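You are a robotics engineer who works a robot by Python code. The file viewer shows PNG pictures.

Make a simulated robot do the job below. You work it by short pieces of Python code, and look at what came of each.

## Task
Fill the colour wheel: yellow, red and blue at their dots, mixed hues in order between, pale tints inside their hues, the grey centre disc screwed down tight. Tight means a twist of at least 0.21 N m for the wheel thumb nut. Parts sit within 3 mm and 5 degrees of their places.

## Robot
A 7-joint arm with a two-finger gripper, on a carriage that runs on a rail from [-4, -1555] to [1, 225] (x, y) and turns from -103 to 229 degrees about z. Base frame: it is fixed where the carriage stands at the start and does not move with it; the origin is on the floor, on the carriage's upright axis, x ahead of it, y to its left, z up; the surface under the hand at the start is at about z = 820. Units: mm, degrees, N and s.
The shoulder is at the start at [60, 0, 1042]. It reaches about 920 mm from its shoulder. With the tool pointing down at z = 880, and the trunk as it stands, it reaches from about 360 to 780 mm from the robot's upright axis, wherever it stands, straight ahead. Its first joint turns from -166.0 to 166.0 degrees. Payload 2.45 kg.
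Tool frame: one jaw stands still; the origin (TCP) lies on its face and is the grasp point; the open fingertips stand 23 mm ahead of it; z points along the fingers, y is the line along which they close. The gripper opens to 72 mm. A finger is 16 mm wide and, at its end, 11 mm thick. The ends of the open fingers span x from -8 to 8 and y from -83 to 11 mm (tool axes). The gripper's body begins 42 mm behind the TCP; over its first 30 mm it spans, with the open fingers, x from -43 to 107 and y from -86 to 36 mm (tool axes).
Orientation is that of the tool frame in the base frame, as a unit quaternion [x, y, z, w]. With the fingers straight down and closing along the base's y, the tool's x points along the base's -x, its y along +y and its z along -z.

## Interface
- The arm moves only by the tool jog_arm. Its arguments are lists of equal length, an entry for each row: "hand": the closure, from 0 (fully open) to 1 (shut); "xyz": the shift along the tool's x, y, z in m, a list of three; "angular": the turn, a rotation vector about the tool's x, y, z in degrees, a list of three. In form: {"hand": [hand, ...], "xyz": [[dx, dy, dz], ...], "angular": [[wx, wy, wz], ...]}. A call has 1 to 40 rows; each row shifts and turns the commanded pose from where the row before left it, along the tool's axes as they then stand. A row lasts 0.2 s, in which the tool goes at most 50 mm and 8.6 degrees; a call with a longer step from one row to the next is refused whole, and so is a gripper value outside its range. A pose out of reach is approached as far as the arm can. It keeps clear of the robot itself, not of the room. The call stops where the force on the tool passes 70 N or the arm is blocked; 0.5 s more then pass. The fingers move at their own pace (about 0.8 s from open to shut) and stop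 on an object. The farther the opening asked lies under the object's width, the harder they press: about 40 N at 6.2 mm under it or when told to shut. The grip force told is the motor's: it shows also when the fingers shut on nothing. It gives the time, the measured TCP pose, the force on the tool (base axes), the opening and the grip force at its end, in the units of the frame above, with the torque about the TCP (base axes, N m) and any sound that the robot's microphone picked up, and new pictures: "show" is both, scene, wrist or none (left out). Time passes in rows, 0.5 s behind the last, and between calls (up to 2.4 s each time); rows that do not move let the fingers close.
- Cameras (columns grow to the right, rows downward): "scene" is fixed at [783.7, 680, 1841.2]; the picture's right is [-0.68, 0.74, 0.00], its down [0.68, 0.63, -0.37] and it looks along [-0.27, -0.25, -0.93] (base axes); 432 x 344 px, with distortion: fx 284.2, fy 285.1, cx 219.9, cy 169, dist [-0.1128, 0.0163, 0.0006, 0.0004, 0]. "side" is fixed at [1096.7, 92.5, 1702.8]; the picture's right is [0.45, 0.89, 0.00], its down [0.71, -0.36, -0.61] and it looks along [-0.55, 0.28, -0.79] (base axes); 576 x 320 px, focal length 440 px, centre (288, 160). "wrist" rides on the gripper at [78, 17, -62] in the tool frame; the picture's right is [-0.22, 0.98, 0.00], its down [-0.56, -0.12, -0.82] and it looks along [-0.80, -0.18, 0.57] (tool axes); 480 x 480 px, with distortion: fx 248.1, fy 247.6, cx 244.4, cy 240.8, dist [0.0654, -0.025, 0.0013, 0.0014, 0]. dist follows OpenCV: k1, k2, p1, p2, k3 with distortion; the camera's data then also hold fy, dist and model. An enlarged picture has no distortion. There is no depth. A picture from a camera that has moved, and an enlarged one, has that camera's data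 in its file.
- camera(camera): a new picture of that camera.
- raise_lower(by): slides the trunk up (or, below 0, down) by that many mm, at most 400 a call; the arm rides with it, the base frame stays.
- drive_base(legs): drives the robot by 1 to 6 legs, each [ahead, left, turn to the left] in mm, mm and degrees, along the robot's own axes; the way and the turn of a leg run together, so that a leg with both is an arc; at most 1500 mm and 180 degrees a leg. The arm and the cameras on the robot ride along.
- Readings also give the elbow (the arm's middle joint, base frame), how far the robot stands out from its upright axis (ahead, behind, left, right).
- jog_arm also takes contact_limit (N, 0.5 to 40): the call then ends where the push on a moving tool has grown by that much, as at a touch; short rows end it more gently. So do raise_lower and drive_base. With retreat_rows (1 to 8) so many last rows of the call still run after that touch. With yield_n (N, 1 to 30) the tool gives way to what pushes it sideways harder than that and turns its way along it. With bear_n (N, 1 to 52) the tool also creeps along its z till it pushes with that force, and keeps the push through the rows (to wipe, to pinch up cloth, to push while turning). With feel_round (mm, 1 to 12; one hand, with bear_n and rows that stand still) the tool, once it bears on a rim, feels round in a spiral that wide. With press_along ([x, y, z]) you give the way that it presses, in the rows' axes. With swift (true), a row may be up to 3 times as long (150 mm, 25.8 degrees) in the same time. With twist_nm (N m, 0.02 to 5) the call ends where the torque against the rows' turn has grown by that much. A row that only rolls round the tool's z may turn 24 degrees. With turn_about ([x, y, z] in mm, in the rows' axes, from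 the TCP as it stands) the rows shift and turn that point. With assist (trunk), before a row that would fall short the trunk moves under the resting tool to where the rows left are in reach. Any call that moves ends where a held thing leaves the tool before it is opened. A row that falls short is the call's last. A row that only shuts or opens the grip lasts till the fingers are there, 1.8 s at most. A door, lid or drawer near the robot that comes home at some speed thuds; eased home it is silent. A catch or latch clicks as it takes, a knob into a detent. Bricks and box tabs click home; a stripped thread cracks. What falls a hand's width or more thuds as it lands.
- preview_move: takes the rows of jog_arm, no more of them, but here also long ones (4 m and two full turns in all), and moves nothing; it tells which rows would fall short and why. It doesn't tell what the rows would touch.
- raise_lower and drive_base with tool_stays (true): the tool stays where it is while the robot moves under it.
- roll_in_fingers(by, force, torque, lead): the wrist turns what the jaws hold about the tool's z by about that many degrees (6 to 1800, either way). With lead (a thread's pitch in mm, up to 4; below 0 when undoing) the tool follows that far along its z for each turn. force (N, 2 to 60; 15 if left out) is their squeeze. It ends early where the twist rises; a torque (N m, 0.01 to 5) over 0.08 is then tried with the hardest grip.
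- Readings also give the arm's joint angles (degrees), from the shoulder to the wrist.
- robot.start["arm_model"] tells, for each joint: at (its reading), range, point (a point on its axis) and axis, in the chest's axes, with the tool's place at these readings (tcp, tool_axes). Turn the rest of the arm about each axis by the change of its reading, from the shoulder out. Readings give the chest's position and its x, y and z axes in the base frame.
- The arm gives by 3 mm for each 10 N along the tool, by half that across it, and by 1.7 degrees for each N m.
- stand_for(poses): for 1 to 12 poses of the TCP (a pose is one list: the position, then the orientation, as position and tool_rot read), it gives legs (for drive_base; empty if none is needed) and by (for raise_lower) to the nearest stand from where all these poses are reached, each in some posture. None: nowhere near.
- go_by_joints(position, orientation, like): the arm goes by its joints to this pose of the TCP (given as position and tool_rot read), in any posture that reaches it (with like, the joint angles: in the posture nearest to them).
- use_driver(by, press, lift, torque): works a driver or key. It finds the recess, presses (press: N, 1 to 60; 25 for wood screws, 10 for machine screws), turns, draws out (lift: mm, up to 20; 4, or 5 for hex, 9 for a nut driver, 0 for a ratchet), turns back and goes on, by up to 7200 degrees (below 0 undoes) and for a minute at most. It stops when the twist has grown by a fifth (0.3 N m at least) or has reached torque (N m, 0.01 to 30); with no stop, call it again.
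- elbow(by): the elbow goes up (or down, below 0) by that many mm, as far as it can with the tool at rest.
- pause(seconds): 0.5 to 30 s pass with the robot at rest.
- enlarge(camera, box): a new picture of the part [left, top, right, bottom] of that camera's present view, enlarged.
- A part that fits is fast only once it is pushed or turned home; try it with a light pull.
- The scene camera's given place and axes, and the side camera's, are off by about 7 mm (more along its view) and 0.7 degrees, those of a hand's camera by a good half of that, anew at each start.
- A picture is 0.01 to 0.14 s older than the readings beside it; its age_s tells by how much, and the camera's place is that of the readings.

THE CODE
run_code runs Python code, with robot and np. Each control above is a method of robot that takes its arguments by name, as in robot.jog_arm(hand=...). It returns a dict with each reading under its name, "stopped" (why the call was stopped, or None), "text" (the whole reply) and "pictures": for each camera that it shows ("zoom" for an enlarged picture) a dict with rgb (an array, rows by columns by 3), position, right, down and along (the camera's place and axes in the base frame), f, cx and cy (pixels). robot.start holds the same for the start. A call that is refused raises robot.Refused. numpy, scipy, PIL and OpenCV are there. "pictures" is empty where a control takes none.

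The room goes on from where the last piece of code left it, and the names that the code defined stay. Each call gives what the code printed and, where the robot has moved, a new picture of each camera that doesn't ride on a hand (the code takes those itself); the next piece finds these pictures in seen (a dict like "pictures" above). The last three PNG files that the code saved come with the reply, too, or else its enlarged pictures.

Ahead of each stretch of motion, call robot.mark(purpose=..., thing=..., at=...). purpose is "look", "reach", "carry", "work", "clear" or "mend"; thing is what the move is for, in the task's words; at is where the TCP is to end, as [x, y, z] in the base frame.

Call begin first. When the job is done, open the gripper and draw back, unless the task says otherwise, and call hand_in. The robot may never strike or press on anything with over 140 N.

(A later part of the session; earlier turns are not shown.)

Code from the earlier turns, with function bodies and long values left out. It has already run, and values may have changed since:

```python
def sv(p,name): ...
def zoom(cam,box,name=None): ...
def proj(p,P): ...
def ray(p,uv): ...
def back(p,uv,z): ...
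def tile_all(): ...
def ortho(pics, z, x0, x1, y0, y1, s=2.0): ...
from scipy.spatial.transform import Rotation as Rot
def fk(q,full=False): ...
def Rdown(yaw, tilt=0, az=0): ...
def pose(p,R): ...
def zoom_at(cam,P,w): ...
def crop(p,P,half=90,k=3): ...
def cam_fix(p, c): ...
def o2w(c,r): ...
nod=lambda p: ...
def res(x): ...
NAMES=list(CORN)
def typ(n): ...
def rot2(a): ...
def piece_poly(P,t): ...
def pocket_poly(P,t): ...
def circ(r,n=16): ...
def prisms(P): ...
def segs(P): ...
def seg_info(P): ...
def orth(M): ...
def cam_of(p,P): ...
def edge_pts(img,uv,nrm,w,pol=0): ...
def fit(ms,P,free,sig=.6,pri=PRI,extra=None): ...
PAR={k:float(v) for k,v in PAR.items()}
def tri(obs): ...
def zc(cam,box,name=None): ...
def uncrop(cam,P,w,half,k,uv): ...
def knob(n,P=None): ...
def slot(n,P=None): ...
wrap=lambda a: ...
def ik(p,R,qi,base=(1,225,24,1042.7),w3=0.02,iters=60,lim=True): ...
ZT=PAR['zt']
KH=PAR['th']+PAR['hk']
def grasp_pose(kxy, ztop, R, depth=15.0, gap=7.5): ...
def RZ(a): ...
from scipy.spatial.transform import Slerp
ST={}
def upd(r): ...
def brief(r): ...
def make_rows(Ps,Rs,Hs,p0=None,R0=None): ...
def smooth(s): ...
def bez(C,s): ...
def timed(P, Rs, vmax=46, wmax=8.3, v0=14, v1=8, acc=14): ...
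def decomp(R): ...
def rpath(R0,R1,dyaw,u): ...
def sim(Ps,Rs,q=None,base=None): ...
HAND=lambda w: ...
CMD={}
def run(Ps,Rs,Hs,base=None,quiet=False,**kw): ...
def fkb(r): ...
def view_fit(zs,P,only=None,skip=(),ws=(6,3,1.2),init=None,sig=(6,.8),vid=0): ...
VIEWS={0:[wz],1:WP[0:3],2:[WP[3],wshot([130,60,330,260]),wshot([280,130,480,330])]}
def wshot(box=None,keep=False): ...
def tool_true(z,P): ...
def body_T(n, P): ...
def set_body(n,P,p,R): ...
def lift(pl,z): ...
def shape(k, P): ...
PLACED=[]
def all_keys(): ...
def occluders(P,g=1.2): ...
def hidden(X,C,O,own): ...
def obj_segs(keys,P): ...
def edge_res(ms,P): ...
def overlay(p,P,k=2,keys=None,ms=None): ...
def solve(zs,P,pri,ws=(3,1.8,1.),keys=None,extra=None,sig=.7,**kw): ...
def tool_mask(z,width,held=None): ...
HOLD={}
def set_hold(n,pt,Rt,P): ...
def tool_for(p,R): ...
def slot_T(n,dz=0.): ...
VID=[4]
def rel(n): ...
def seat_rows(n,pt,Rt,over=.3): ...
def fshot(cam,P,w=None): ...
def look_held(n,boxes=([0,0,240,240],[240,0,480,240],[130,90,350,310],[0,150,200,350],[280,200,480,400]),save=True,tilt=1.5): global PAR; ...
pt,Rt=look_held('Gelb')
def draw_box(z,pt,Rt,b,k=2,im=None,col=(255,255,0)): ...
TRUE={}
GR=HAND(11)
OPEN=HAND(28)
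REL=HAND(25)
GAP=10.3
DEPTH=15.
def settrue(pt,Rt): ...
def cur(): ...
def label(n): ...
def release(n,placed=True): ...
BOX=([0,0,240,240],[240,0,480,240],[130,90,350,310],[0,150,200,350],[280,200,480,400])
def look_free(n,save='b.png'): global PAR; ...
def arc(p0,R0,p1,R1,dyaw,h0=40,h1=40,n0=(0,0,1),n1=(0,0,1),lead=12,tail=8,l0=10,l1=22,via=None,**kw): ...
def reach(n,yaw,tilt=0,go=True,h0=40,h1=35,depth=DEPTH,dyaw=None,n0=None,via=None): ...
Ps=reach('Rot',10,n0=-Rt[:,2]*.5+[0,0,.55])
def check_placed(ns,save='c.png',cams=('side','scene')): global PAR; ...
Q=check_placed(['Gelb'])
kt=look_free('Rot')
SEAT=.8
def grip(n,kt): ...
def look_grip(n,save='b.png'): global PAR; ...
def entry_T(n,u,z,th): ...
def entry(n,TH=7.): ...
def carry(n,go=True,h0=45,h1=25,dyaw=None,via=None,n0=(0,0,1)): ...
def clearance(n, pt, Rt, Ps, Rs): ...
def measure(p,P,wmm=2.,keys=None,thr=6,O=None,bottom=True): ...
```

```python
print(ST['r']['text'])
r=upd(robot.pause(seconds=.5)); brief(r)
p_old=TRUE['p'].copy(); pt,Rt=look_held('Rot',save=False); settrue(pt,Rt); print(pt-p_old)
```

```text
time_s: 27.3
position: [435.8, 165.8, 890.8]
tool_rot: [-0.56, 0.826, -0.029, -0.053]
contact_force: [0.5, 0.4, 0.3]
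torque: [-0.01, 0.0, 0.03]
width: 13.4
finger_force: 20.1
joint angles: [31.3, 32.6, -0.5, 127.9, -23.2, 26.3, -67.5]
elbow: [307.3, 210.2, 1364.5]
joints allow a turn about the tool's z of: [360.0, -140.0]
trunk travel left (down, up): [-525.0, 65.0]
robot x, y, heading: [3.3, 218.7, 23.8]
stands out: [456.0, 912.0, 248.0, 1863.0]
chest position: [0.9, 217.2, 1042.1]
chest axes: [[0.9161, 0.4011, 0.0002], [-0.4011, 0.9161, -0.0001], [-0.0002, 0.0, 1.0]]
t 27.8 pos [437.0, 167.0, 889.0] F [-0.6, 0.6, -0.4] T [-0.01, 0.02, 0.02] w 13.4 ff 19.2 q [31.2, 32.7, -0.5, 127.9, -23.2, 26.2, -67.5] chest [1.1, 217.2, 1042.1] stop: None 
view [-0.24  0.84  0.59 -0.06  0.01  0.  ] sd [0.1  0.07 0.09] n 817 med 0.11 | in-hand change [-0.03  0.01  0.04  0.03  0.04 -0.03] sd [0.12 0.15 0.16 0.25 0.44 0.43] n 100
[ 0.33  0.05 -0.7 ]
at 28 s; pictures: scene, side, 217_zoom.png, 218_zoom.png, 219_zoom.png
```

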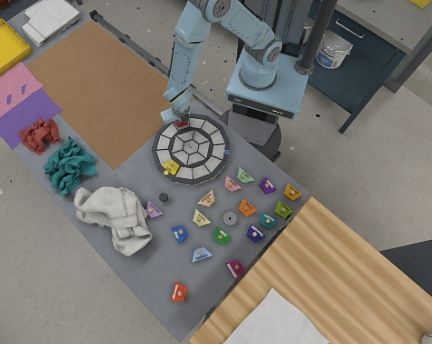

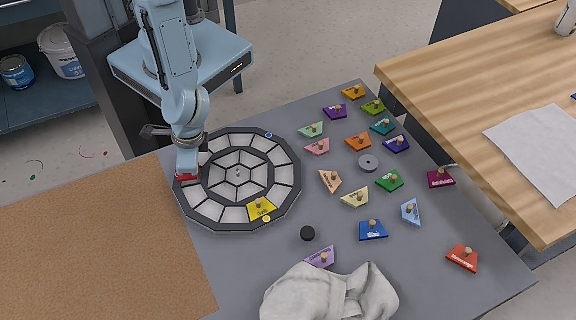

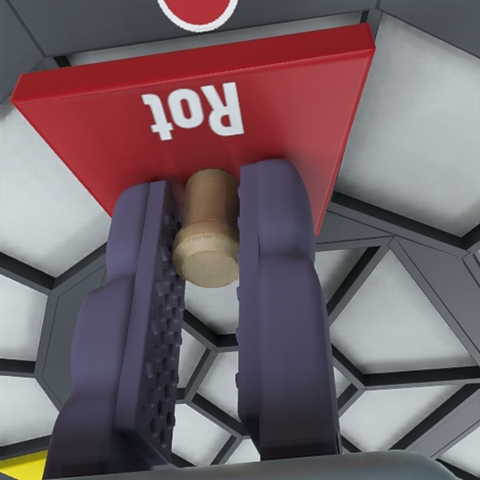

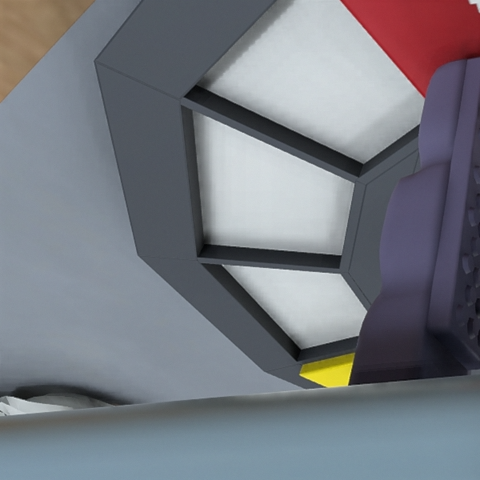

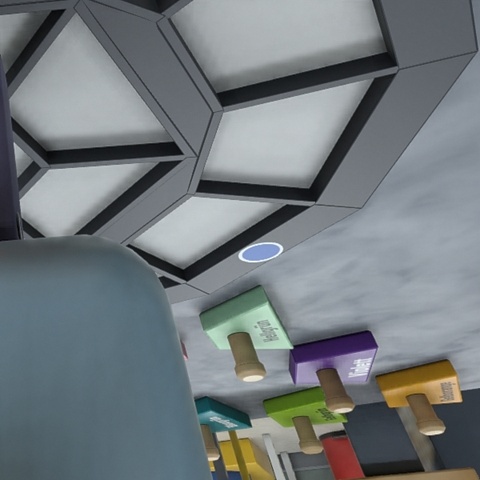

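```python
print(robot.preview_move(hand=[GR],xyz=[[-1.0,0,0]],angular=[[0,0,0]]))
print(robot.preview_move(hand=[GR],xyz=[[0,0,-.02]],angular=[[0,0,0]]))
for v,zs in VIEWS.items():
    z=zs[0]; 
    if 't' in z: print(v,z['t'],z['q'],np.array([PAR.get(f'v{v}.{i}',0) for i in range(6)]))
```

```text
{'stopped': None, 'text': 'would fall short: row 1 (row 1: the arm is stretched; short by 465.0 mm and 0.0 degrees; no clear posture reaches the last pose from here; with assist the robot looks for a place from which the rows are in reach)', 'would fall short': 'row 1 (row 1: the arm is stretched; short by 465.0 mm and 0.0 degrees; no clear posture reaches the last pose from here; with assist the robot looks for a place from which the rows are in reach)', 'pictures': {}}
{'stopped': None, 'text': 'every row is in reach', 'every row is in reach': '', 'pictures': {}}
1 3.0 [ -9.8   1.    1.2 132.1 -14.5  54.6  -3.5] [-0.45  0.21 -0.3   0.02  0.06  0.02]
2 7.4 [  10.6   71.1   14.    39.6  -53.4   55.3 -145.2] [-0.27  1.17  0.08  0.04  0.05 -0.03]
5 14.5 [  5.7  51.2  -8.4  90.5 -44.1  64.6 -64.5] [-0.17  0.74  0.06 -0.13 -0.08 -0.01]
6 15.2 [  5.9  51.2  -8.1  90.9 -44.   64.2 -64.8] [-0.6   1.78 -0.1  -0.1  -0.05  0.01]
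7 16.4 [  5.8  51.4  -8.1  91.1 -44.   63.7 -64.3] [ 0.02  1.56  0.7  -0.11 -0.08 -0.02]
8 17.0 [  5.7  51.6  -8.2  90.7 -44.2  64.5 -64.7] [-0.86  0.74 -0.08 -0.17 -0.01 -0.03]
9 18.9 [  6.   52.   -8.   90.9 -44.2  63.4 -64.5] [-0.84  2.86 -0.2  -0.13 -0.07 -0.04]
10 23.2 [-18.8  38.4  -5.3 124.3   6.6  20.4  11.7] [-1.08 -1.14 -0.58  0.01  0.1  -0.01]
11 24.2 [-18.3  38.3  -5.2 124.4   6.5  20.2  11.5] [-0.81  0.42 -0.66 -0.06  0.02 -0.08]
12 27.3 [ 31.3  32.6  -0.5 127.9 -23.2  26.3 -67.5] [ 0.71  2.02 -0.45 -0.07  0.1  -0.03]
13 27.8 [ 31.2  32.7  -0.5 127.9 -23.2  26.2 -67.5] [-0.24  0.84  0.59 -0.06  0.01  0.  ]
at 28 s; pictures: scene, side
```

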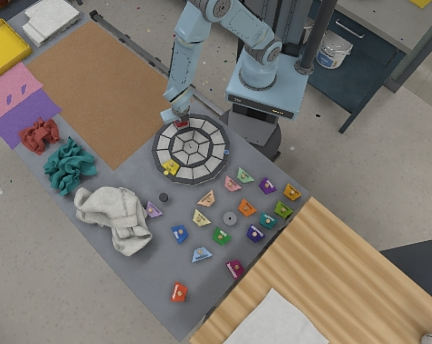

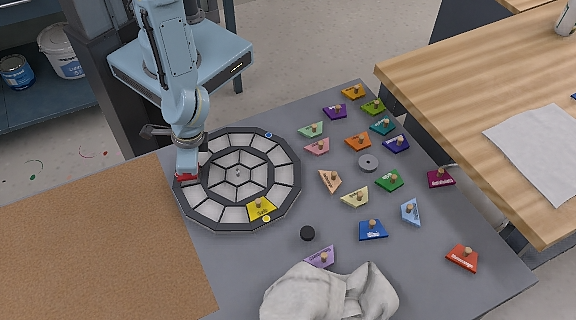

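```python
LOG=[]
def run(Ps,Rs,Hs,base=None,quiet=False,**kw):
    p0,R0=(ST['p'],ST['R']) if base is None else base
    rows=make_rows(Ps,Rs,Hs,p0,R0); before=dict(p=ST['p'].copy(),R=ST['R'].copy(),q=ST['q'].copy()); r=upd(robot.jog_arm(**rows,**kw)); CMD.update(p=np.array(Ps[-1]),R=np.array(Rs[-1]),h=Hs[-1])
    LOG.append(dict(rows=rows,base=(np.array(p0),np.array(R0)),before=before,target=(np.array(Ps[-1]),np.array(Rs[-1])),p=ST['p'].copy(),R=ST['R'].copy(),q=ST['q'].copy(),t=r['time_s'],stopped=r['stopped'],F=r['contact_force']))
    if not quiet: brief(r); print('   err',(ST['p']-Ps[-1]).round(2),Rot.from_matrix(ST['R']@Rs[-1].T).as_rotvec(degrees=True).round(2))
    return r
p1,R1=tool_for(*entry_T('Rot',4.5,9.,7)); print(p1-pt)
r=run([pt+(p1-pt)*.6,p1],[R1,R1],[GR]*2,base=(pt,Rt))
pt,Rt=look_held('Rot',save=False); settrue(pt,Rt); print('err',pt-p1,Rot.from_matrix(Rt@R1.T).as_rotvec(degrees=True))
sv(overlay(VIEWS[VID[0]][2],PAR,1),'a.png')
```

```text
[-1.03  0.62 -7.85]
t 28.6 pos [435.7, 169.4, 881.3] F [0.0, 0.4, -1.1] T [0.01, 0.03, 0.0] w 13.4 ff 18.8 q [30.8, 33.8, -1.0, 128.1, -22.9, 24.8, -66.3] chest [1.1, 217.2, 1042.1] stop: None 
   err [-0.01  1.02 -0.36] [-0.   -0.1  -0.05]
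view [ 0.27 -0.79  0.39  0.01  0.18 -0.04] sd [0.09 0.07 0.09] n 731 med 0.14 | in-hand change [-0.04 -0.07  0.03 -0.11 -0.22 -0.04] sd [0.13 0.17 0.17 0.26 0.47 0.44] n 93
err [ 0.07  0.21 -0.09] [-0.01  0.05 -0.1 ]
at 29 s; pictures: scene, side, a.png
```

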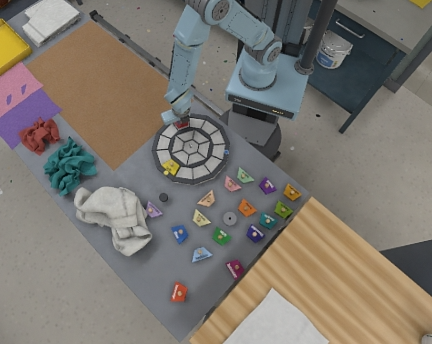

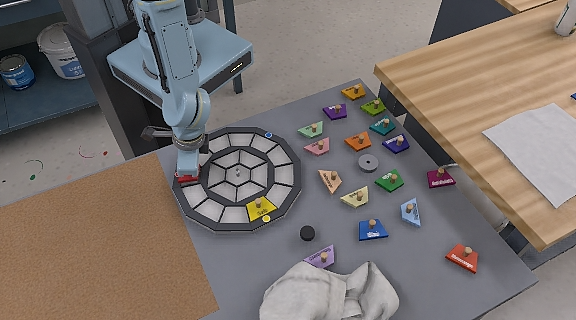

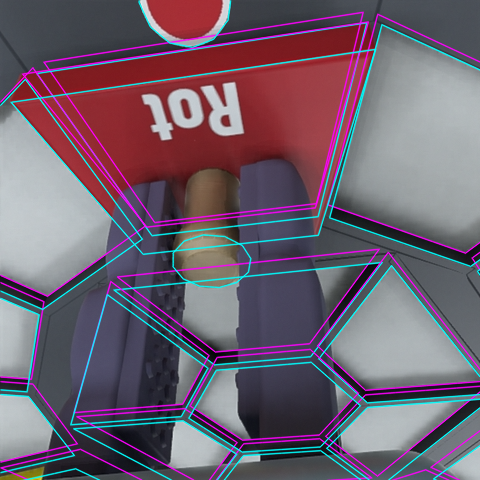

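```python
def insert(n,skip=0):
    pt,Rt=cur(); Ps,Rs=entry(n); Ps,Rs=Ps[skip:],Rs[skip:]
    k=int(np.linalg.norm(Ps[0]-pt)//5)
    for i in range(k,0,-1): Ps.insert(0,np.r_[Ps[0][:2],Ps[0][2]+(pt[2]-Ps[0][2])/(i+1)]); Rs.insert(0,Rs[0])
    robot.mark(purpose='carry',thing=label(n),at=Ps[-1].tolist())
    r=run(Ps,Rs,[GR]*len(Ps),base=(pt,Rt),contact_limit=12)
    pt,Rt=look_held(n); settrue(pt,Rt); d,a=rel(n); return d,a,r
d,a,r=insert('Rot',1)
```

```text
t 30.3 pos [436.1, 168.6, 872.0] F [0.0, -0.6, 6.1] T [-0.01, -0.01, -0.02] w 13.4 ff 19.5 q [40.3, 34.8, 6.9, 129.5, -18.6, 18.9, -70.2] chest [0.9, 217.2, 1042.1] stop: None 
   err [0.23 0.09 1.07] [-0.12 -0.35 -0.07]
view [-0.45 -0.04 -0.19 -0.08  0.15 -0.08] sd [0.07 0.05 0.09] n 772 med 0.15 | in-hand change [ 0.42  0.38  0.22 -0.26  0.72 -0.95] sd [0.22 0.31 0.2  0.4  0.72 0.53] n 79
Rot piece - slot [0.4  0.46 1.24] [ 0.46 -1.13 -0.37]
at 30 s; pictures: scene, side, a.png
```

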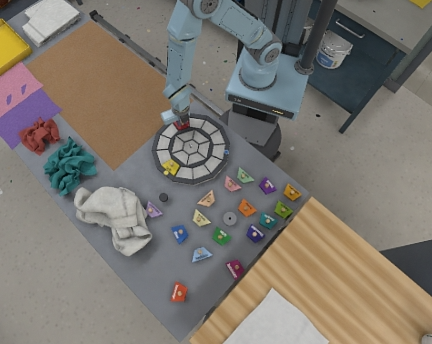

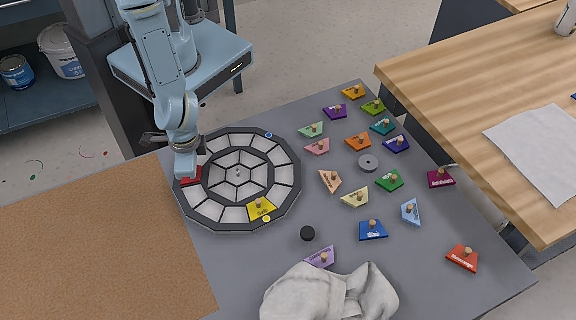

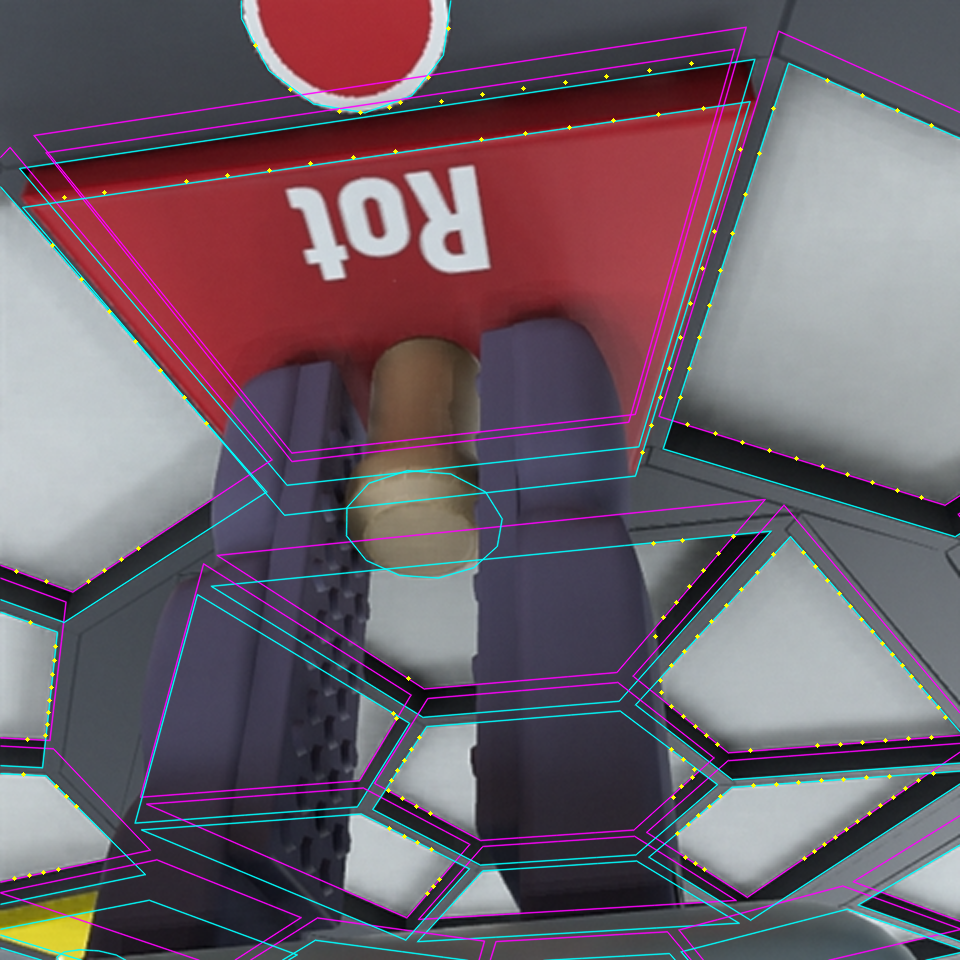

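```python
GAP=8.8; OPEN=HAND(27)
def release(n,placed=True):
    pt,Rt=cur(); robot.mark(purpose='clear',thing=label(n),at=(pt+Rt[:,1]*2).tolist())
    r=run([pt,pt+Rt[:,1]*2+[0,0,1.5]],[Rt,Rt],[REL,REL],base=(pt,Rt)); settrue(pt+Rt[:,1]*2+[0,0,.5],Rt)
    if placed:
        PLACED.append(n); PAR[n+'.z']=PAR['hf']-PAR['dp']+SEAT; PAR[n+'.rx']=PAR[n+'.ry']=0.
    HOLD.clear()
AIM={}
def reach(n,yaw,tilt=0,go=True,h0=40,h1=35,depth=DEPTH,dyaw=None,n0=None,via=None,up=24):
    pt,Rt=cur(); Rg=Rdown(yaw,tilt,yaw); pg=grasp_pose(knob(n),ZT+KH,Rg,depth,GAP); ph=pg+[0,0,up]; AIM.update(R=Rg,depth=depth)
    dy=wrap(yaw-decomp(Rt)[0]) if dyaw is None else dyaw
    Ps,Rs=arc(pt,Rt,ph,Rg,dy,h0=h0,h1=h1,n0=(0,0,1) if n0 is None else n0,lead=18,tail=6,l0=14,l1=4,v0=12,v1=6,acc=12,via=via); Qs,E=sim(Ps,Rs)
    Hs=np.r_[REL,REL,np.linspace(REL,OPEN,len(Ps)-2)]
    pv=robot.preview_move(**make_rows(np.vstack([Ps,pg]),list(Rs)+[Rg],np.r_[Hs,OPEN],pt,Rt))['text']
    print('reach',n,len(Ps),'rows; turn',round(dy),'q end',Qs[-1].round(0),'J7 range',Qs[:,6].min().round(0),Qs[:,6].max().round(0),pv)
    if not go: print(np.c_[Ps,Qs].round(0)); return
    assert pv.startswith('every row is in reach')
    robot.mark(purpose='reach',thing=label(n),at=pg.tolist()); r=run(Ps,Rs,Hs,base=(pt,Rt)); assert r['stopped'] is None
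    kt=look_free(n); print('hover error',TRUE['p']-ph,Rot.from_matrix(TRUE['R']@Rg.T).as_rotvec(degrees=True)); LOG[-1]['true']=(TRUE['p'].copy(),TRUE['R'].copy())
def take(n):
    pt,Rt=cur(); Rg=AIM['R']; pg=grasp_pose(knob(n),ZT+KH,Rg,AIM['depth'],GAP); dz=pt[2]-pg[2]
    Ps=[np.r_[pg[:2],pt[2]-dz*u] for u in(.2,.55,.85,1,1)]; robot.mark(purpose='reach',thing=label(n),at=pg.tolist())
    r=run(Ps,[Rg]*5,[OPEN]*4+[GR],base=(pt,Rt)); assert r['stopped'] is None and 11.5<r['width']<15.5
    kt=look_grip(n); LOG[-1]['true']=(TRUE['p'].copy(),TRUE['R'].copy()); return kt
def settle(ns):
    Q=check_placed(ns,save='c.png')
    for n in ns:
        for k in('x','y','a'): PAR[f'{n}.{k}']=Q[f'{n}.{k}']
release('Rot'); reach('Blau',0,5); settle(['Rot'])
```

```text
t 31.8 pos [433.5, 169.3, 872.0] F [0.5, 1.1, 0.4] T [-0.03, -0.02, 0.0] w 24.7 ff 0.0 q [40.8, 34.8, 7.4, 129.8, -18.4, 19.1, -70.6] chest [1.1, 217.2, 1042.1] stop: None 
   err [-0.22  0.13 -1.11] [0.46 0.18 0.04]
reach Blau 14 rows; turn -68 q end [  2.  72.  -8.  37. -16.  79.  -5.] J7 range -72.0 -5.0 every row is in reach
t 35.2 pos [747.9, 482.6, 886.2] F [-0.3, 0.3, -0.9] T [-0.01, -0.01, -0.01] w 26.5 ff 0.0 q [1.3, 72.4, -10.7, 35.8, -13.2, 80.2, -6.7] chest [1.1, 217.2, 1042.1] stop: None 
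   err [-1.24  1.27  1.71] [0.34 0.19 0.13]
view [-1.59 -0.29 -0.25  0.09  0.04  0.06] n 207 med 0.24 piece moved [0.02 0.04 0.01] head in tool [ -0.82 -10.18  35.96]
hover error [-2.85  1.16  1.38] [0.41 0.27 0.03]
Rot x y a z rx ry off [-0.24  0.31 -0.77  0.85  0.51  0.75] sd [0.63 0.18 0.48 0.76 0.7  0.61]
at 35 s; pictures: scene, side, b.png, c.png
```

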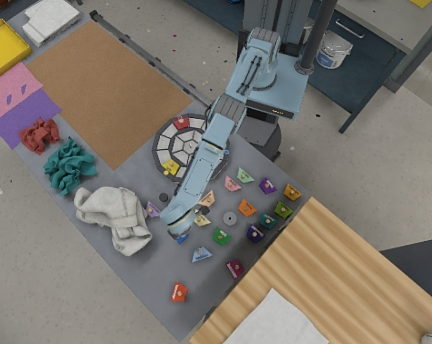

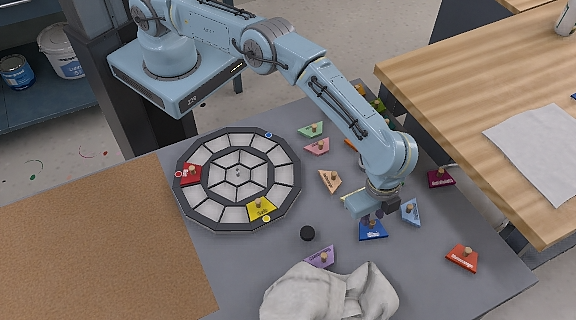

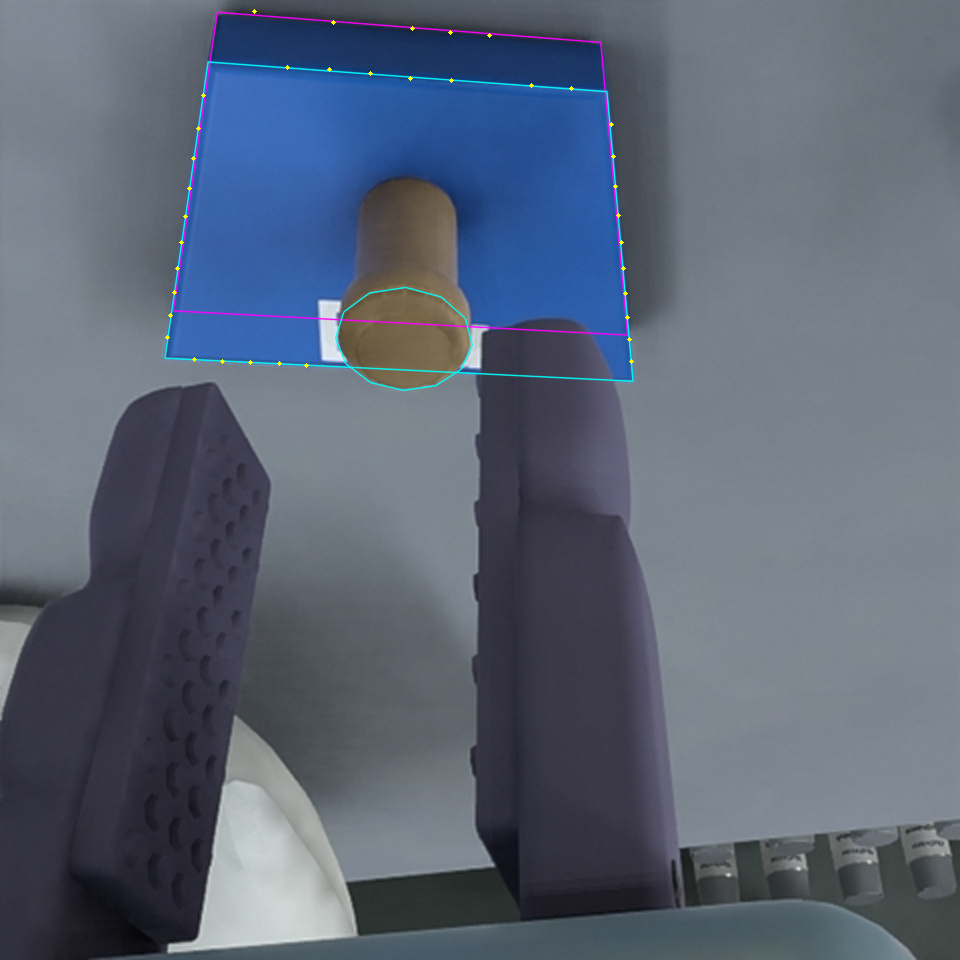

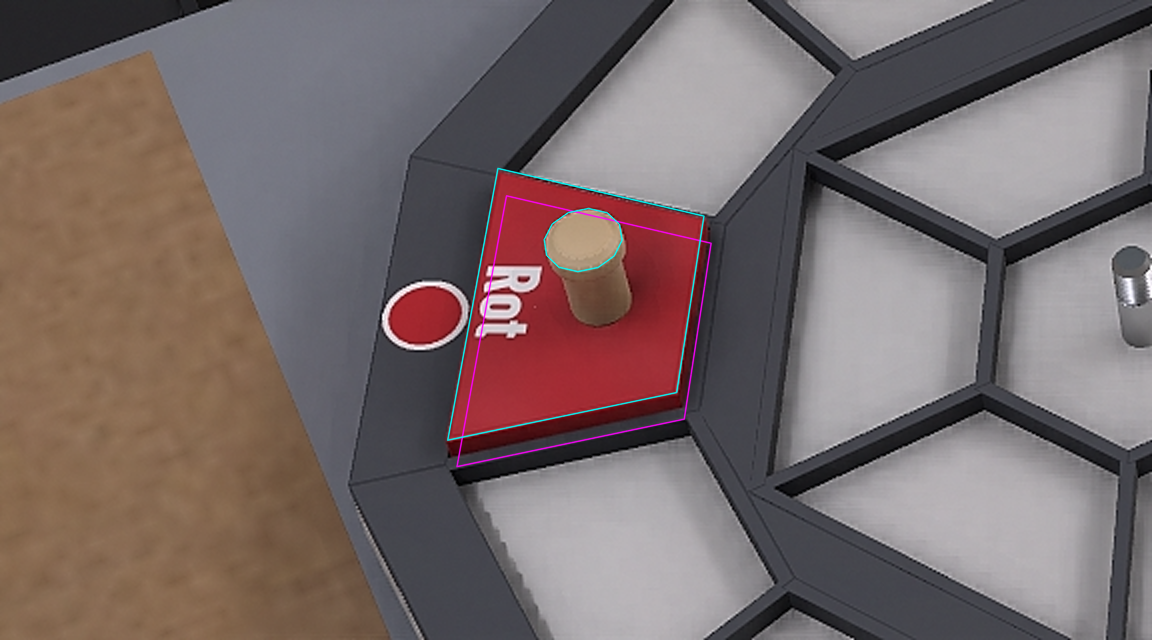

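```python
def look_grip(n,save='b.png'):
    global PAR
    VID[0]+=1; v=VID[0]; zs=[wshot(list(b)) for b in BOX]
    for z in zs: z['id']=v
    pri={f'v{v}.{i}':((-.6,.6,0,0,0,0)[i],1.2 if i<3 else .12) for i in range(6)}; Q=dict(PAR); Q.update({k:pri[k][0] for k in pri})
    keys=[k for k in all_keys() if k[0]!='k' and k!='nut']
    Q,sd,ms=solve(zs,Q,pri,keys=keys,ws=(3,))
    pr2={f'{n}.{k}':(Q[f'{n}.{k}'],s_) for k,s_ in dict(x=1.2,y=1.2,a=1.5,z=.15,rx=.4,ry=.4).items()}; Q0=dict(Q)
    def ex(P_):
        pt,Rt=tool_true(zs[0],P_); p,R=body_T(n,P_); return [((Rt.T@(p+R@[PAR[typ(n)+'.k'],0,KH-2.5]-pt))[1]+7.0)/.35]
    Q,sd2,ms2=solve(zs,Q,{**pri,**pr2},keys=keys,ws=(2.2,1.4,.8),extra=ex); PAR=Q; VIEWS[v]=zs; pt,Rt=tool_true(zs[0],Q); settrue(pt,Rt); set_hold(n,pt,Rt,PAR)
    kt=HOLD['p']+HOLD['R']@[PAR[typ(n)+'.k'],0,KH-2.5]
    print('view',np.array([Q[k] for k in pri]),'piece moved',np.array([Q[k]-Q0[k] for k in pr2]),'n',sum((m['k']==n).sum() for m in ms2),'head in tool',kt)
    if save: sv(overlay(zs[2],PAR,2,ms=ms2),save)
    return kt
take('Blau'); carry('Blau')
```

```text
t 37.0 pos [752.1, 480.6, 857.8] F [-0.3, 0.7, 0.4] T [0.0, 0.0, 0.04] w 13.6 ff 15.8 q [1.5, 75.1, -10.6, 34.5, -12.7, 78.0, -5.7] chest [1.1, 217.2, 1042.1] stop: None 
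   err [ 2.94 -0.77 -2.69] [-0.    0.07  0.11]
view [-2.15  1.15  0.32  0.05 -0.   -0.03] piece moved [ 0.31  2.33 -0.49  0.04  0.02  0.02] n 76 head in tool [ 0.25 -6.83  8.05]
carry Blau 21 rows; turn 142 q end [  30.   36.   21.  127.  -12.   29. -133.] J7 range -133.0 -5.0 clear (38.7, 4.25) every row is in reach
t 41.6 pos [428.0, 342.1, 883.1] F [-0.1, -1.0, -0.8] T [0.0, -0.03, 0.02] w 13.6 ff 15.4 q [39.7, 39.3, 33.8, 126.5, -31.2, 31.2, -116.2] chest [1.0, 217.3, 1042.1] stop: None 
   err [ 1.36 -2.97 -0.91] [-0.04 -0.25  0.05]
view [ 0.36  0.28  0.32 -0.04 -0.02  0.02] sd [0.11 0.06 0.09] n 425 med 0.22 | in-hand change [ 0.03 -0.04  0.06 -0.05 -0.11 -0.13] sd [0.11 0.15 0.14 0.21 0.36 0.38] n 82
hover error [ 1.8  -2.83 -0.68] [-0.14 -0.16  0.02]
at 42 s; pictures: scene, side, b.png, a.png
```

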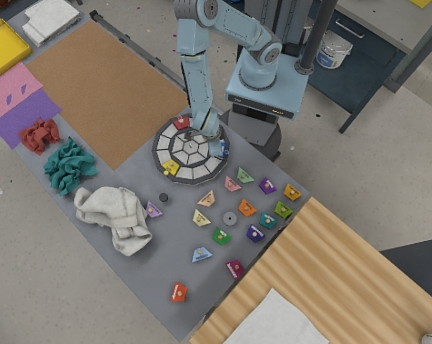

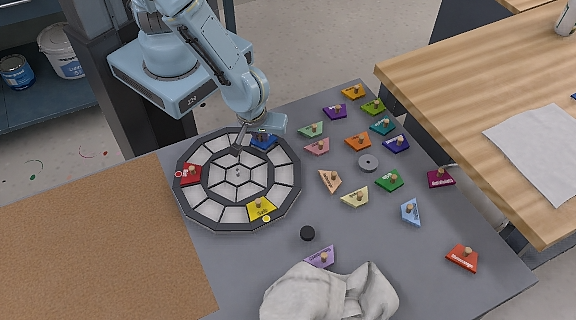

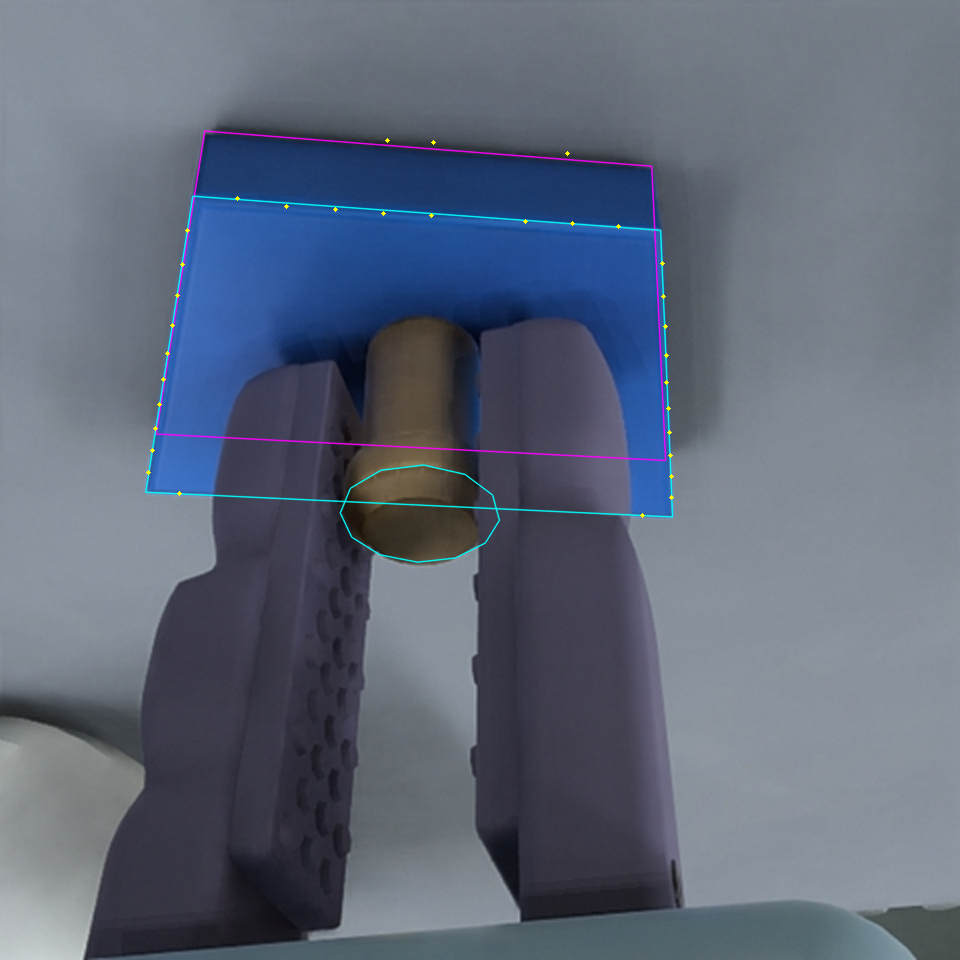

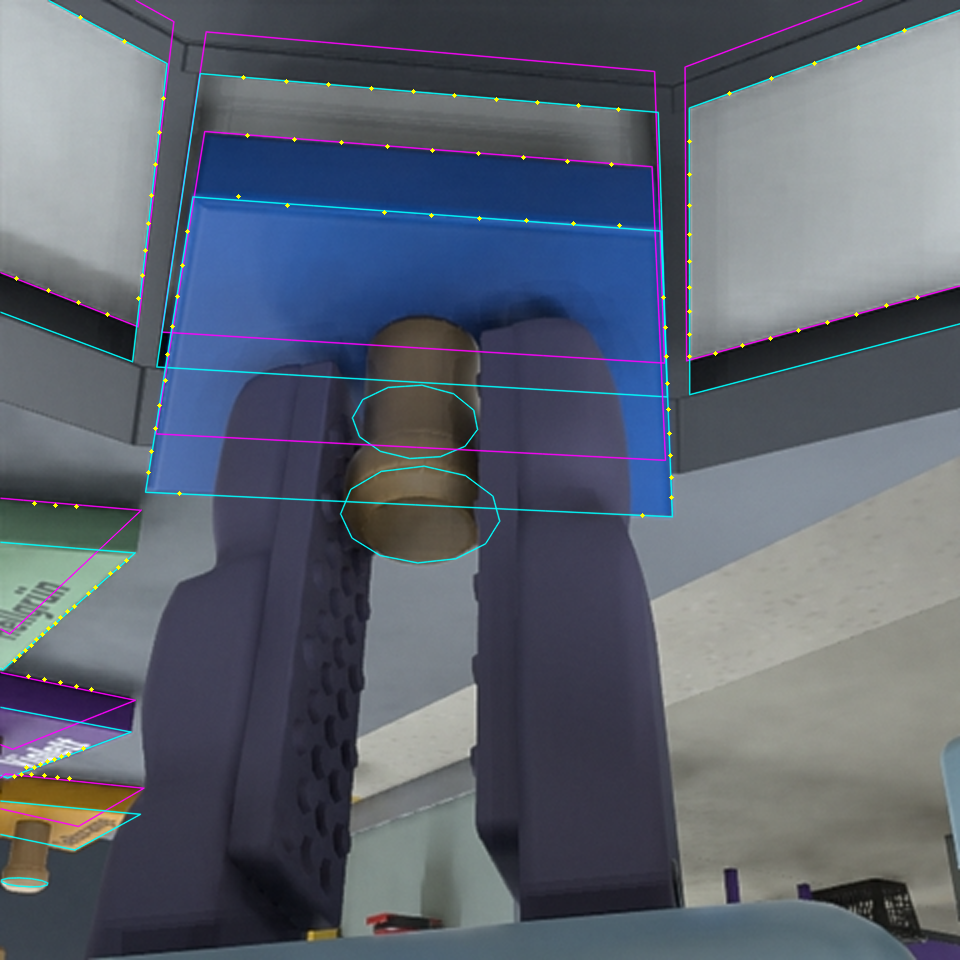

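```python
def look_held(n,save=True,tilt=1.5,bottom=True):
    global PAR
    VID[0]+=1; v=VID[0]; zs=[wshot(list(b)) for b in BOX]
    for z in zs: z['id']=v
    Q=dict(PAR); pri={f'v{v}.{i}':(0.,1.5 if i<3 else .12) for i in range(6)}; Q.update({k:0. for k in pri})
    ref=[k for k in all_keys() if k not in(n,'k'+n,'nut') and k[0]!='k' and (k not in NAMES+['disc'] or k in PLACED or np.hypot(PAR[k+'.x']-ST['p'][0],PAR[k+'.y']-ST['p'][1])<170)]
    for it in range(2):
        pt,Rt=tool_true(zs[0],Q); set_body(n,Q,pt+Rt@HOLD['p'],Rt@HOLD['R'])
        Q,sd,ms=solve(zs,Q,pri,keys=ref,ws=(3,1.8) if it==0 else (.9,))
    pt,Rt=tool_true(zs[0],Q); set_body(n,Q,pt+Rt@HOLD['p'],Rt@HOLD['R']); Q0=dict(Q)
    sg={'x':1.5,'y':1.5,'z':.6,'a':2,'rx':tilt,'ry':tilt}
    if n in('disc','nut'): sg.pop('a'); ex=None
    else:
        hd=np.array([PAR[typ(n)+'.k'],0,KH-2.5]); head=lambda P_:(lambda p,R:p+R@hd)(*body_T(n,P_)); h0=head(Q0)
        ex=lambda P_:(Rt.T@(head(P_)-h0))/[.3,.15,.2]
    pr2={f'{n}.{k}':(Q[f'{n}.{k}'],s_) for k,s_ in sg.items()}
    Q,sd2,ms2=solve(zs,Q,pr2,keys=[n],ws=(1.5,.7),extra=ex,bottom=bottom)
    print('  view',np.array([Q[k] for k in pri]),'sd',np.array(list(sd.values()))[:3],'n',sum(len(m['i']) for m in ms),'med',np.median(abs(np.concatenate(edge_res(ms,Q)))).round(2),
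      '| in-hand change',np.array([Q[k]-Q0[k] for k in pr2]),'n',sum(len(m['i']) for m in ms2))
    PAR=Q; VIEWS[v]=zs; set_hold(n,pt,Rt,PAR); settrue(pt,Rt)
    if LOG and LOG[-1]['t']==ST['r']['time_s']: LOG[-1]['true']=(pt.copy(),Rt.copy())
    if save: sv(overlay(zs[2],PAR,2,ms=ms+ms2),'a.png')
    return pt,Rt
def ent(n): return (4.5,7.) if typ(n)=='H' else (3.5,7.84)
def lower(n,z=8.5):
    pt,Rt=cur(); S,th=ent(n); p1,R1=tool_for(*entry_T(n,S,z,th))
    r=run([np.r_[p1[:2],pt[2]+(p1[2]-pt[2])*.5],p1],[R1,R1],[GR]*2,base=(pt,Rt),quiet=True)
    pt,Rt=look_held(n); e=pt+Rt@HOLD['p']-entry_T(n,S,z,th)[0]; print('rim error',e,'F',r['contact_force']); return e
def entry(n):
    S,th=ent(n); k=th/7
    L=[(S,5.6,7),(S*.8,3.3,7),(S*.35,2.7,7),(-.3,2.3,6.3),(-.6,1.8,4),(-.6,1.2,1.5),(-.3,.5,0)]
    T=[tool_for(*entry_T(n,u,z,t*k)) for u,z,t in L]
    return [t[0] for t in T],[t[1] for t in T]
def insert(n):
    pt,Rt=cur(); Ps,Rs=entry(n)
    r=run(Ps,Rs,[GR]*len(Ps),base=(pt,Rt),contact_limit=12)
    pt,Rt=look_held(n,bottom=False); d,a=rel(n)
    ok=r['stopped'] is None and np.hypot(d[0],d[1])<1.3 and d[2]<2.4 and np.abs(a).max()<2.5; print('SEATED' if ok else 'NOT SEATED'); return ok
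e=lower('Blau')
if np.linalg.norm(e)<3: insert('Blau')
```

```text
view [ 0.12 -0.91 -0.7  -0.14  0.05 -0.07] sd [0.12 0.1  0.1 ] n 320 med 0.18 | in-hand change [ 0.03 -0.03  0.04  0.   -0.07 -0.13] n 82
rim error [-0.13  0.23  0.93] F [-0.6, 0.4, -0.7]
t 44.1 pos [425.6, 344.8, 871.6] F [0.6, -1.6, 1.8] T [-0.03, 0.02, -0.03] w 13.6 ff 15.3 q [30.2, 37.7, 25.3, 128.1, -35.4, 26.3, -107.4] chest [1.0, 217.3, 1042.1] stop: None 
   err [-1.24 -0.11  0.29] [ 0.21 -0.    0.26]
  view [ 1.05  0.67  0.97 -0.06  0.   -0.07] sd [0.11 0.09 0.09] n 317 med 0.18 | in-hand change [ 0.19 -0.26 -0.1  -0.21 -0.4  -0.11] n 66
Blau piece - slot [0.22 0.14 1.61] [-0.27 -0.12 -0.02]
SEATED
at 44 s; pictures: scene, side, a.png
```

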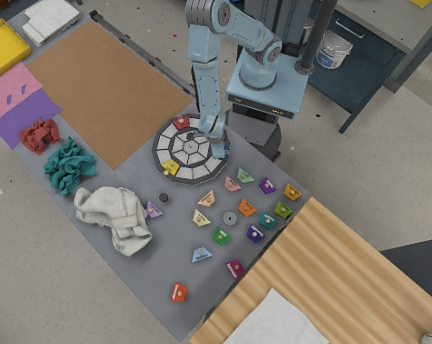

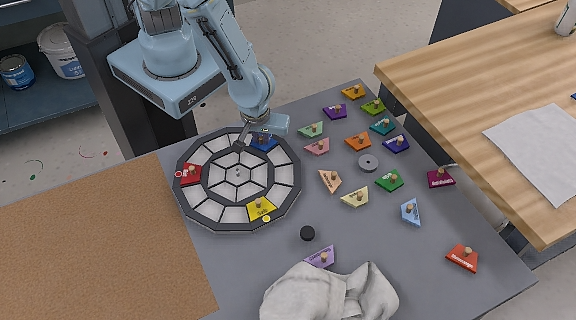

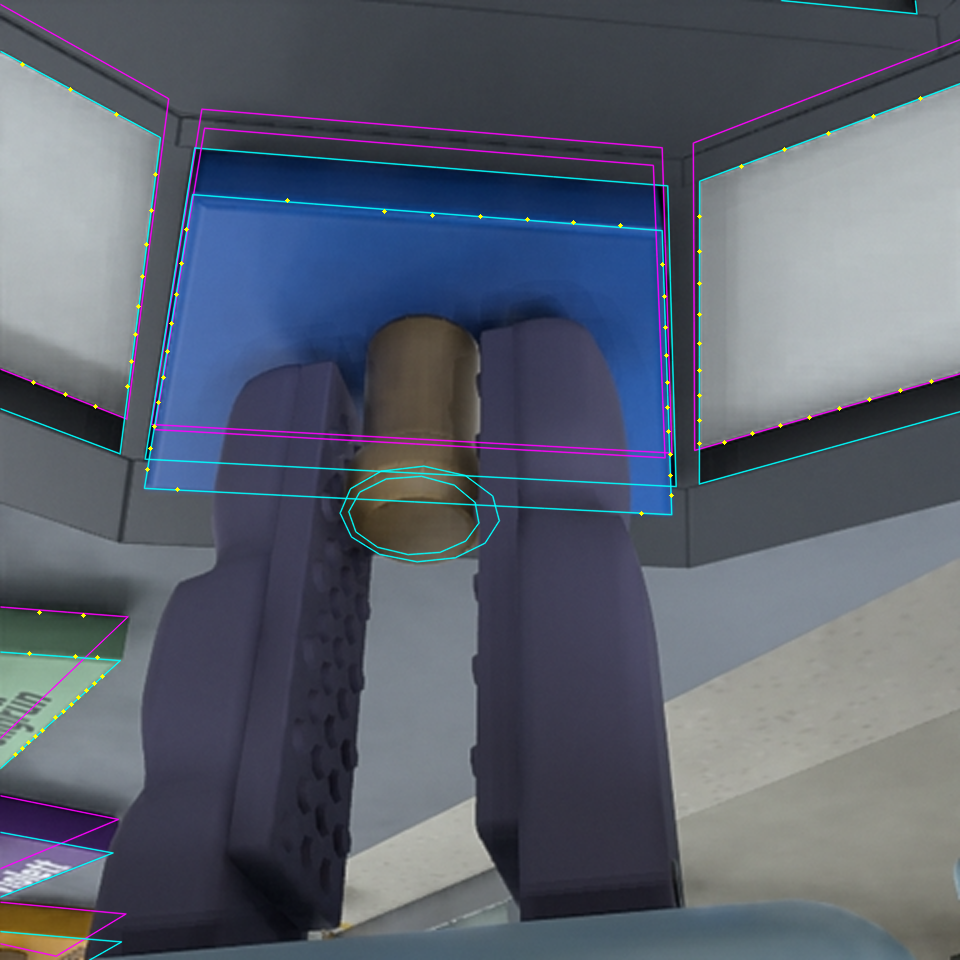

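```python
def carry(n,go=True,h0=40,h1=25,dyaw=None,via=None,n0=(0,0,1),l0=34):
    pt,Rt=cur(); S,th=ent(n); p1,R1=tool_for(*entry_T(n,S,15,th))
    dy=wrap(slot(n)[1]-PAR[n+'.a']) if dyaw is None else dyaw
    Ps,Rs=arc(pt,Rt,p1,R1,dy,h0=h0,h1=h1,lead=34,tail=19,l0=l0,l1=20,v0=12,v1=5,acc=12,via=via,n0=n0); Qs,E=sim(Ps,Rs)
    E_=entry(n); pv=robot.preview_move(**make_rows(list(Ps)+E_[0],list(Rs)+E_[1],[GR]*(len(Ps)+len(E_[0])),pt,Rt))['text']; cl=clearance(n,pt,Rt,Ps,Rs)
    print('carry',n,len(Ps),'rows; turn',round(dy),'q end',Qs[-1].round(0),'J7 range',Qs[:,6].min().round(0),Qs[:,6].max().round(0),'clear',cl,pv)
    if not go: print(np.c_[Ps,np.array([p+R@HOLD['p'] for p,R in zip(Ps,Rs)]),Qs].round(0)); return
    assert pv.startswith('every row is in reach') and cl[0]>10
    robot.mark(purpose='carry',thing=label(n),at=tool_for(*slot_T(n,SEAT))[0].tolist()); r=run(Ps,Rs,[GR]*len(Ps),base=(pt,Rt)); assert r['stopped'] is None
    pt,Rt=look_held(n,save=False); d=pt+Rt@HOLD['p']-(p1+R1@HOLD['p']); print('hover error',d,Rot.from_matrix(Rt@R1.T).as_rotvec(degrees=True))
def place(n,**kw):
    carry(n,**kw); e=lower(n); assert np.linalg.norm(e)<3.2
    assert insert(n)
def cycle(prev,n,yaw,tilt=0,rk={},ck={}):
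    release(prev); reach(n,yaw,tilt,**rk); settle([prev]); take(n); place(n,**ck)
cycle('Blau','Gelbgruen',90)
```

```text
t 45.0 pos [426.0, 343.8, 872.9] F [0.6, -0.5, 0.9] T [-0.01, 0.01, 0.0] w 24.8 ff 0.0 q [30.5, 37.6, 25.3, 128.4, -35.4, 26.1, -107.5] chest [1.1, 217.1, 1042.1] stop: None 
   err [ 0.5  -0.09 -1.09] [ 0.18 -0.03  0.06]
reach Gelbgruen 12 rows; turn -52 q end [-26.  50.   1.  87. -14.  50. -53.] J7 range -111.0 -53.0 every row is in reach
t 48.0 pos [434.6, 690.0, 884.8] F [0.4, 1.3, 0.3] T [0.02, -0.03, 0.02] w 26.7 ff 0.0 q [-19.4, 50.6, 11.1, 86.1, -26.0, 52.1, -44.9] chest [1.1, 217.2, 1042.1] stop: None 
   err [-0.54  0.82  0.27] [-0.08  0.08  0.32]
view [-1.22  0.12 -0.   -0.03  0.04 -0.04] n 184 med 0.23 piece moved [ 0.07 -0.03 -0.11] head in tool [  0.87 -10.69  34.69]
hover error [-1.76  0.89  0.21] [-0.13  0.1   0.1 ]
Blau x y a z rx ry off [ 0.09  0.9  -0.08  0.86 -0.05  0.18] sd [0.34 0.18 0.51 0.43 0.63 0.62]
t 49.6 pos [436.4, 689.5, 859.1] F [1.0, 0.7, -0.2] T [-0.04, -0.02, 0.01] w 13.9 ff 12.9 q [-19.4, 52.9, 10.7, 86.2, -25.6, 49.1, -43.5] chest [1.1, 217.2, 1042.1] stop: None 
   err [ 1.19  0.36 -1.43] [-0.08  0.08 -0.32]
view [-0.68 -0.81  0.07 -0.02  0.05 -0.03] piece moved [-1.33  0.15  0.25 -0.    0.03  0.01] n 78 head in tool [-0.7  -6.98  9.08]
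carry Gelbgruen 22 rows; turn -151 q end [  7.  43. -13. 104.  16.  34.  40.] J7 range -45.0 40.0 clear (24.0, 21.0) every row is in reach
t 54.4 pos [585.9, 323.2, 889.4] F [0.2, 0.6, -0.9] T [-0.02, 0.02, 0.0] w 13.4 ff 19.1 q [1.4, 44.5, -21.1, 103.2, 24.9, 37.8, 30.2] chest [1.2, 217.2, 1042.5] stop: None 
   err [ 1.95 -1.7  -0.32] [-0.08 -0.06  0.54]
  view [-0.3   1.8  -1.07  0.06  0.07 -0.04] sd [0.14 0.07 0.1 ] n 482 med 0.12 | in-hand change [ 0.18  0.19  0.07  0.01  0.44 -0.25] n 73
hover error [ 1.52  0.21 -1.49] [ 0.08 -0.    0.4 ]
  view [-0.45  2.08 -0.27  0.16  0.1   0.01] sd [0.13 0.07 0.09] n 467 med 0.12 | in-hand change [-0.01  0.03  0.02 -0.01  0.05  0.05] n 78
rim error [-0.79  0.89  0.84] F [0.5, 0.2, 0.9]
t 57.0 pos [586.0, 325.6, 873.5] F [-2.0, -0.5, 0.2] T [-0.03, 0.07, -0.03] w 14.2 ff 19.8 q [-2.6, 48.8, -25.8, 98.7, 17.9, 46.3, 34.3] chest [0.9, 217.4, 1042.5] stop: None 
   err [2.03 0.56 1.08] [-0.29 -0.11 -0.02]
  view [-1.51  0.66  0.25  0.15 -0.02  0.01] sd [0.12 0.06 0.08] n 517 med 0.15 | in-hand change [-0.21  0.01 -0.02  0.03 -0.05  0.35] n 27
Gelbgruen piece - slot [0.14 1.23 1.61] [-0.06  0.29 -0.03]
SEATED
at 57 s; pictures: scene, side, c.png, b.png, a.png
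```

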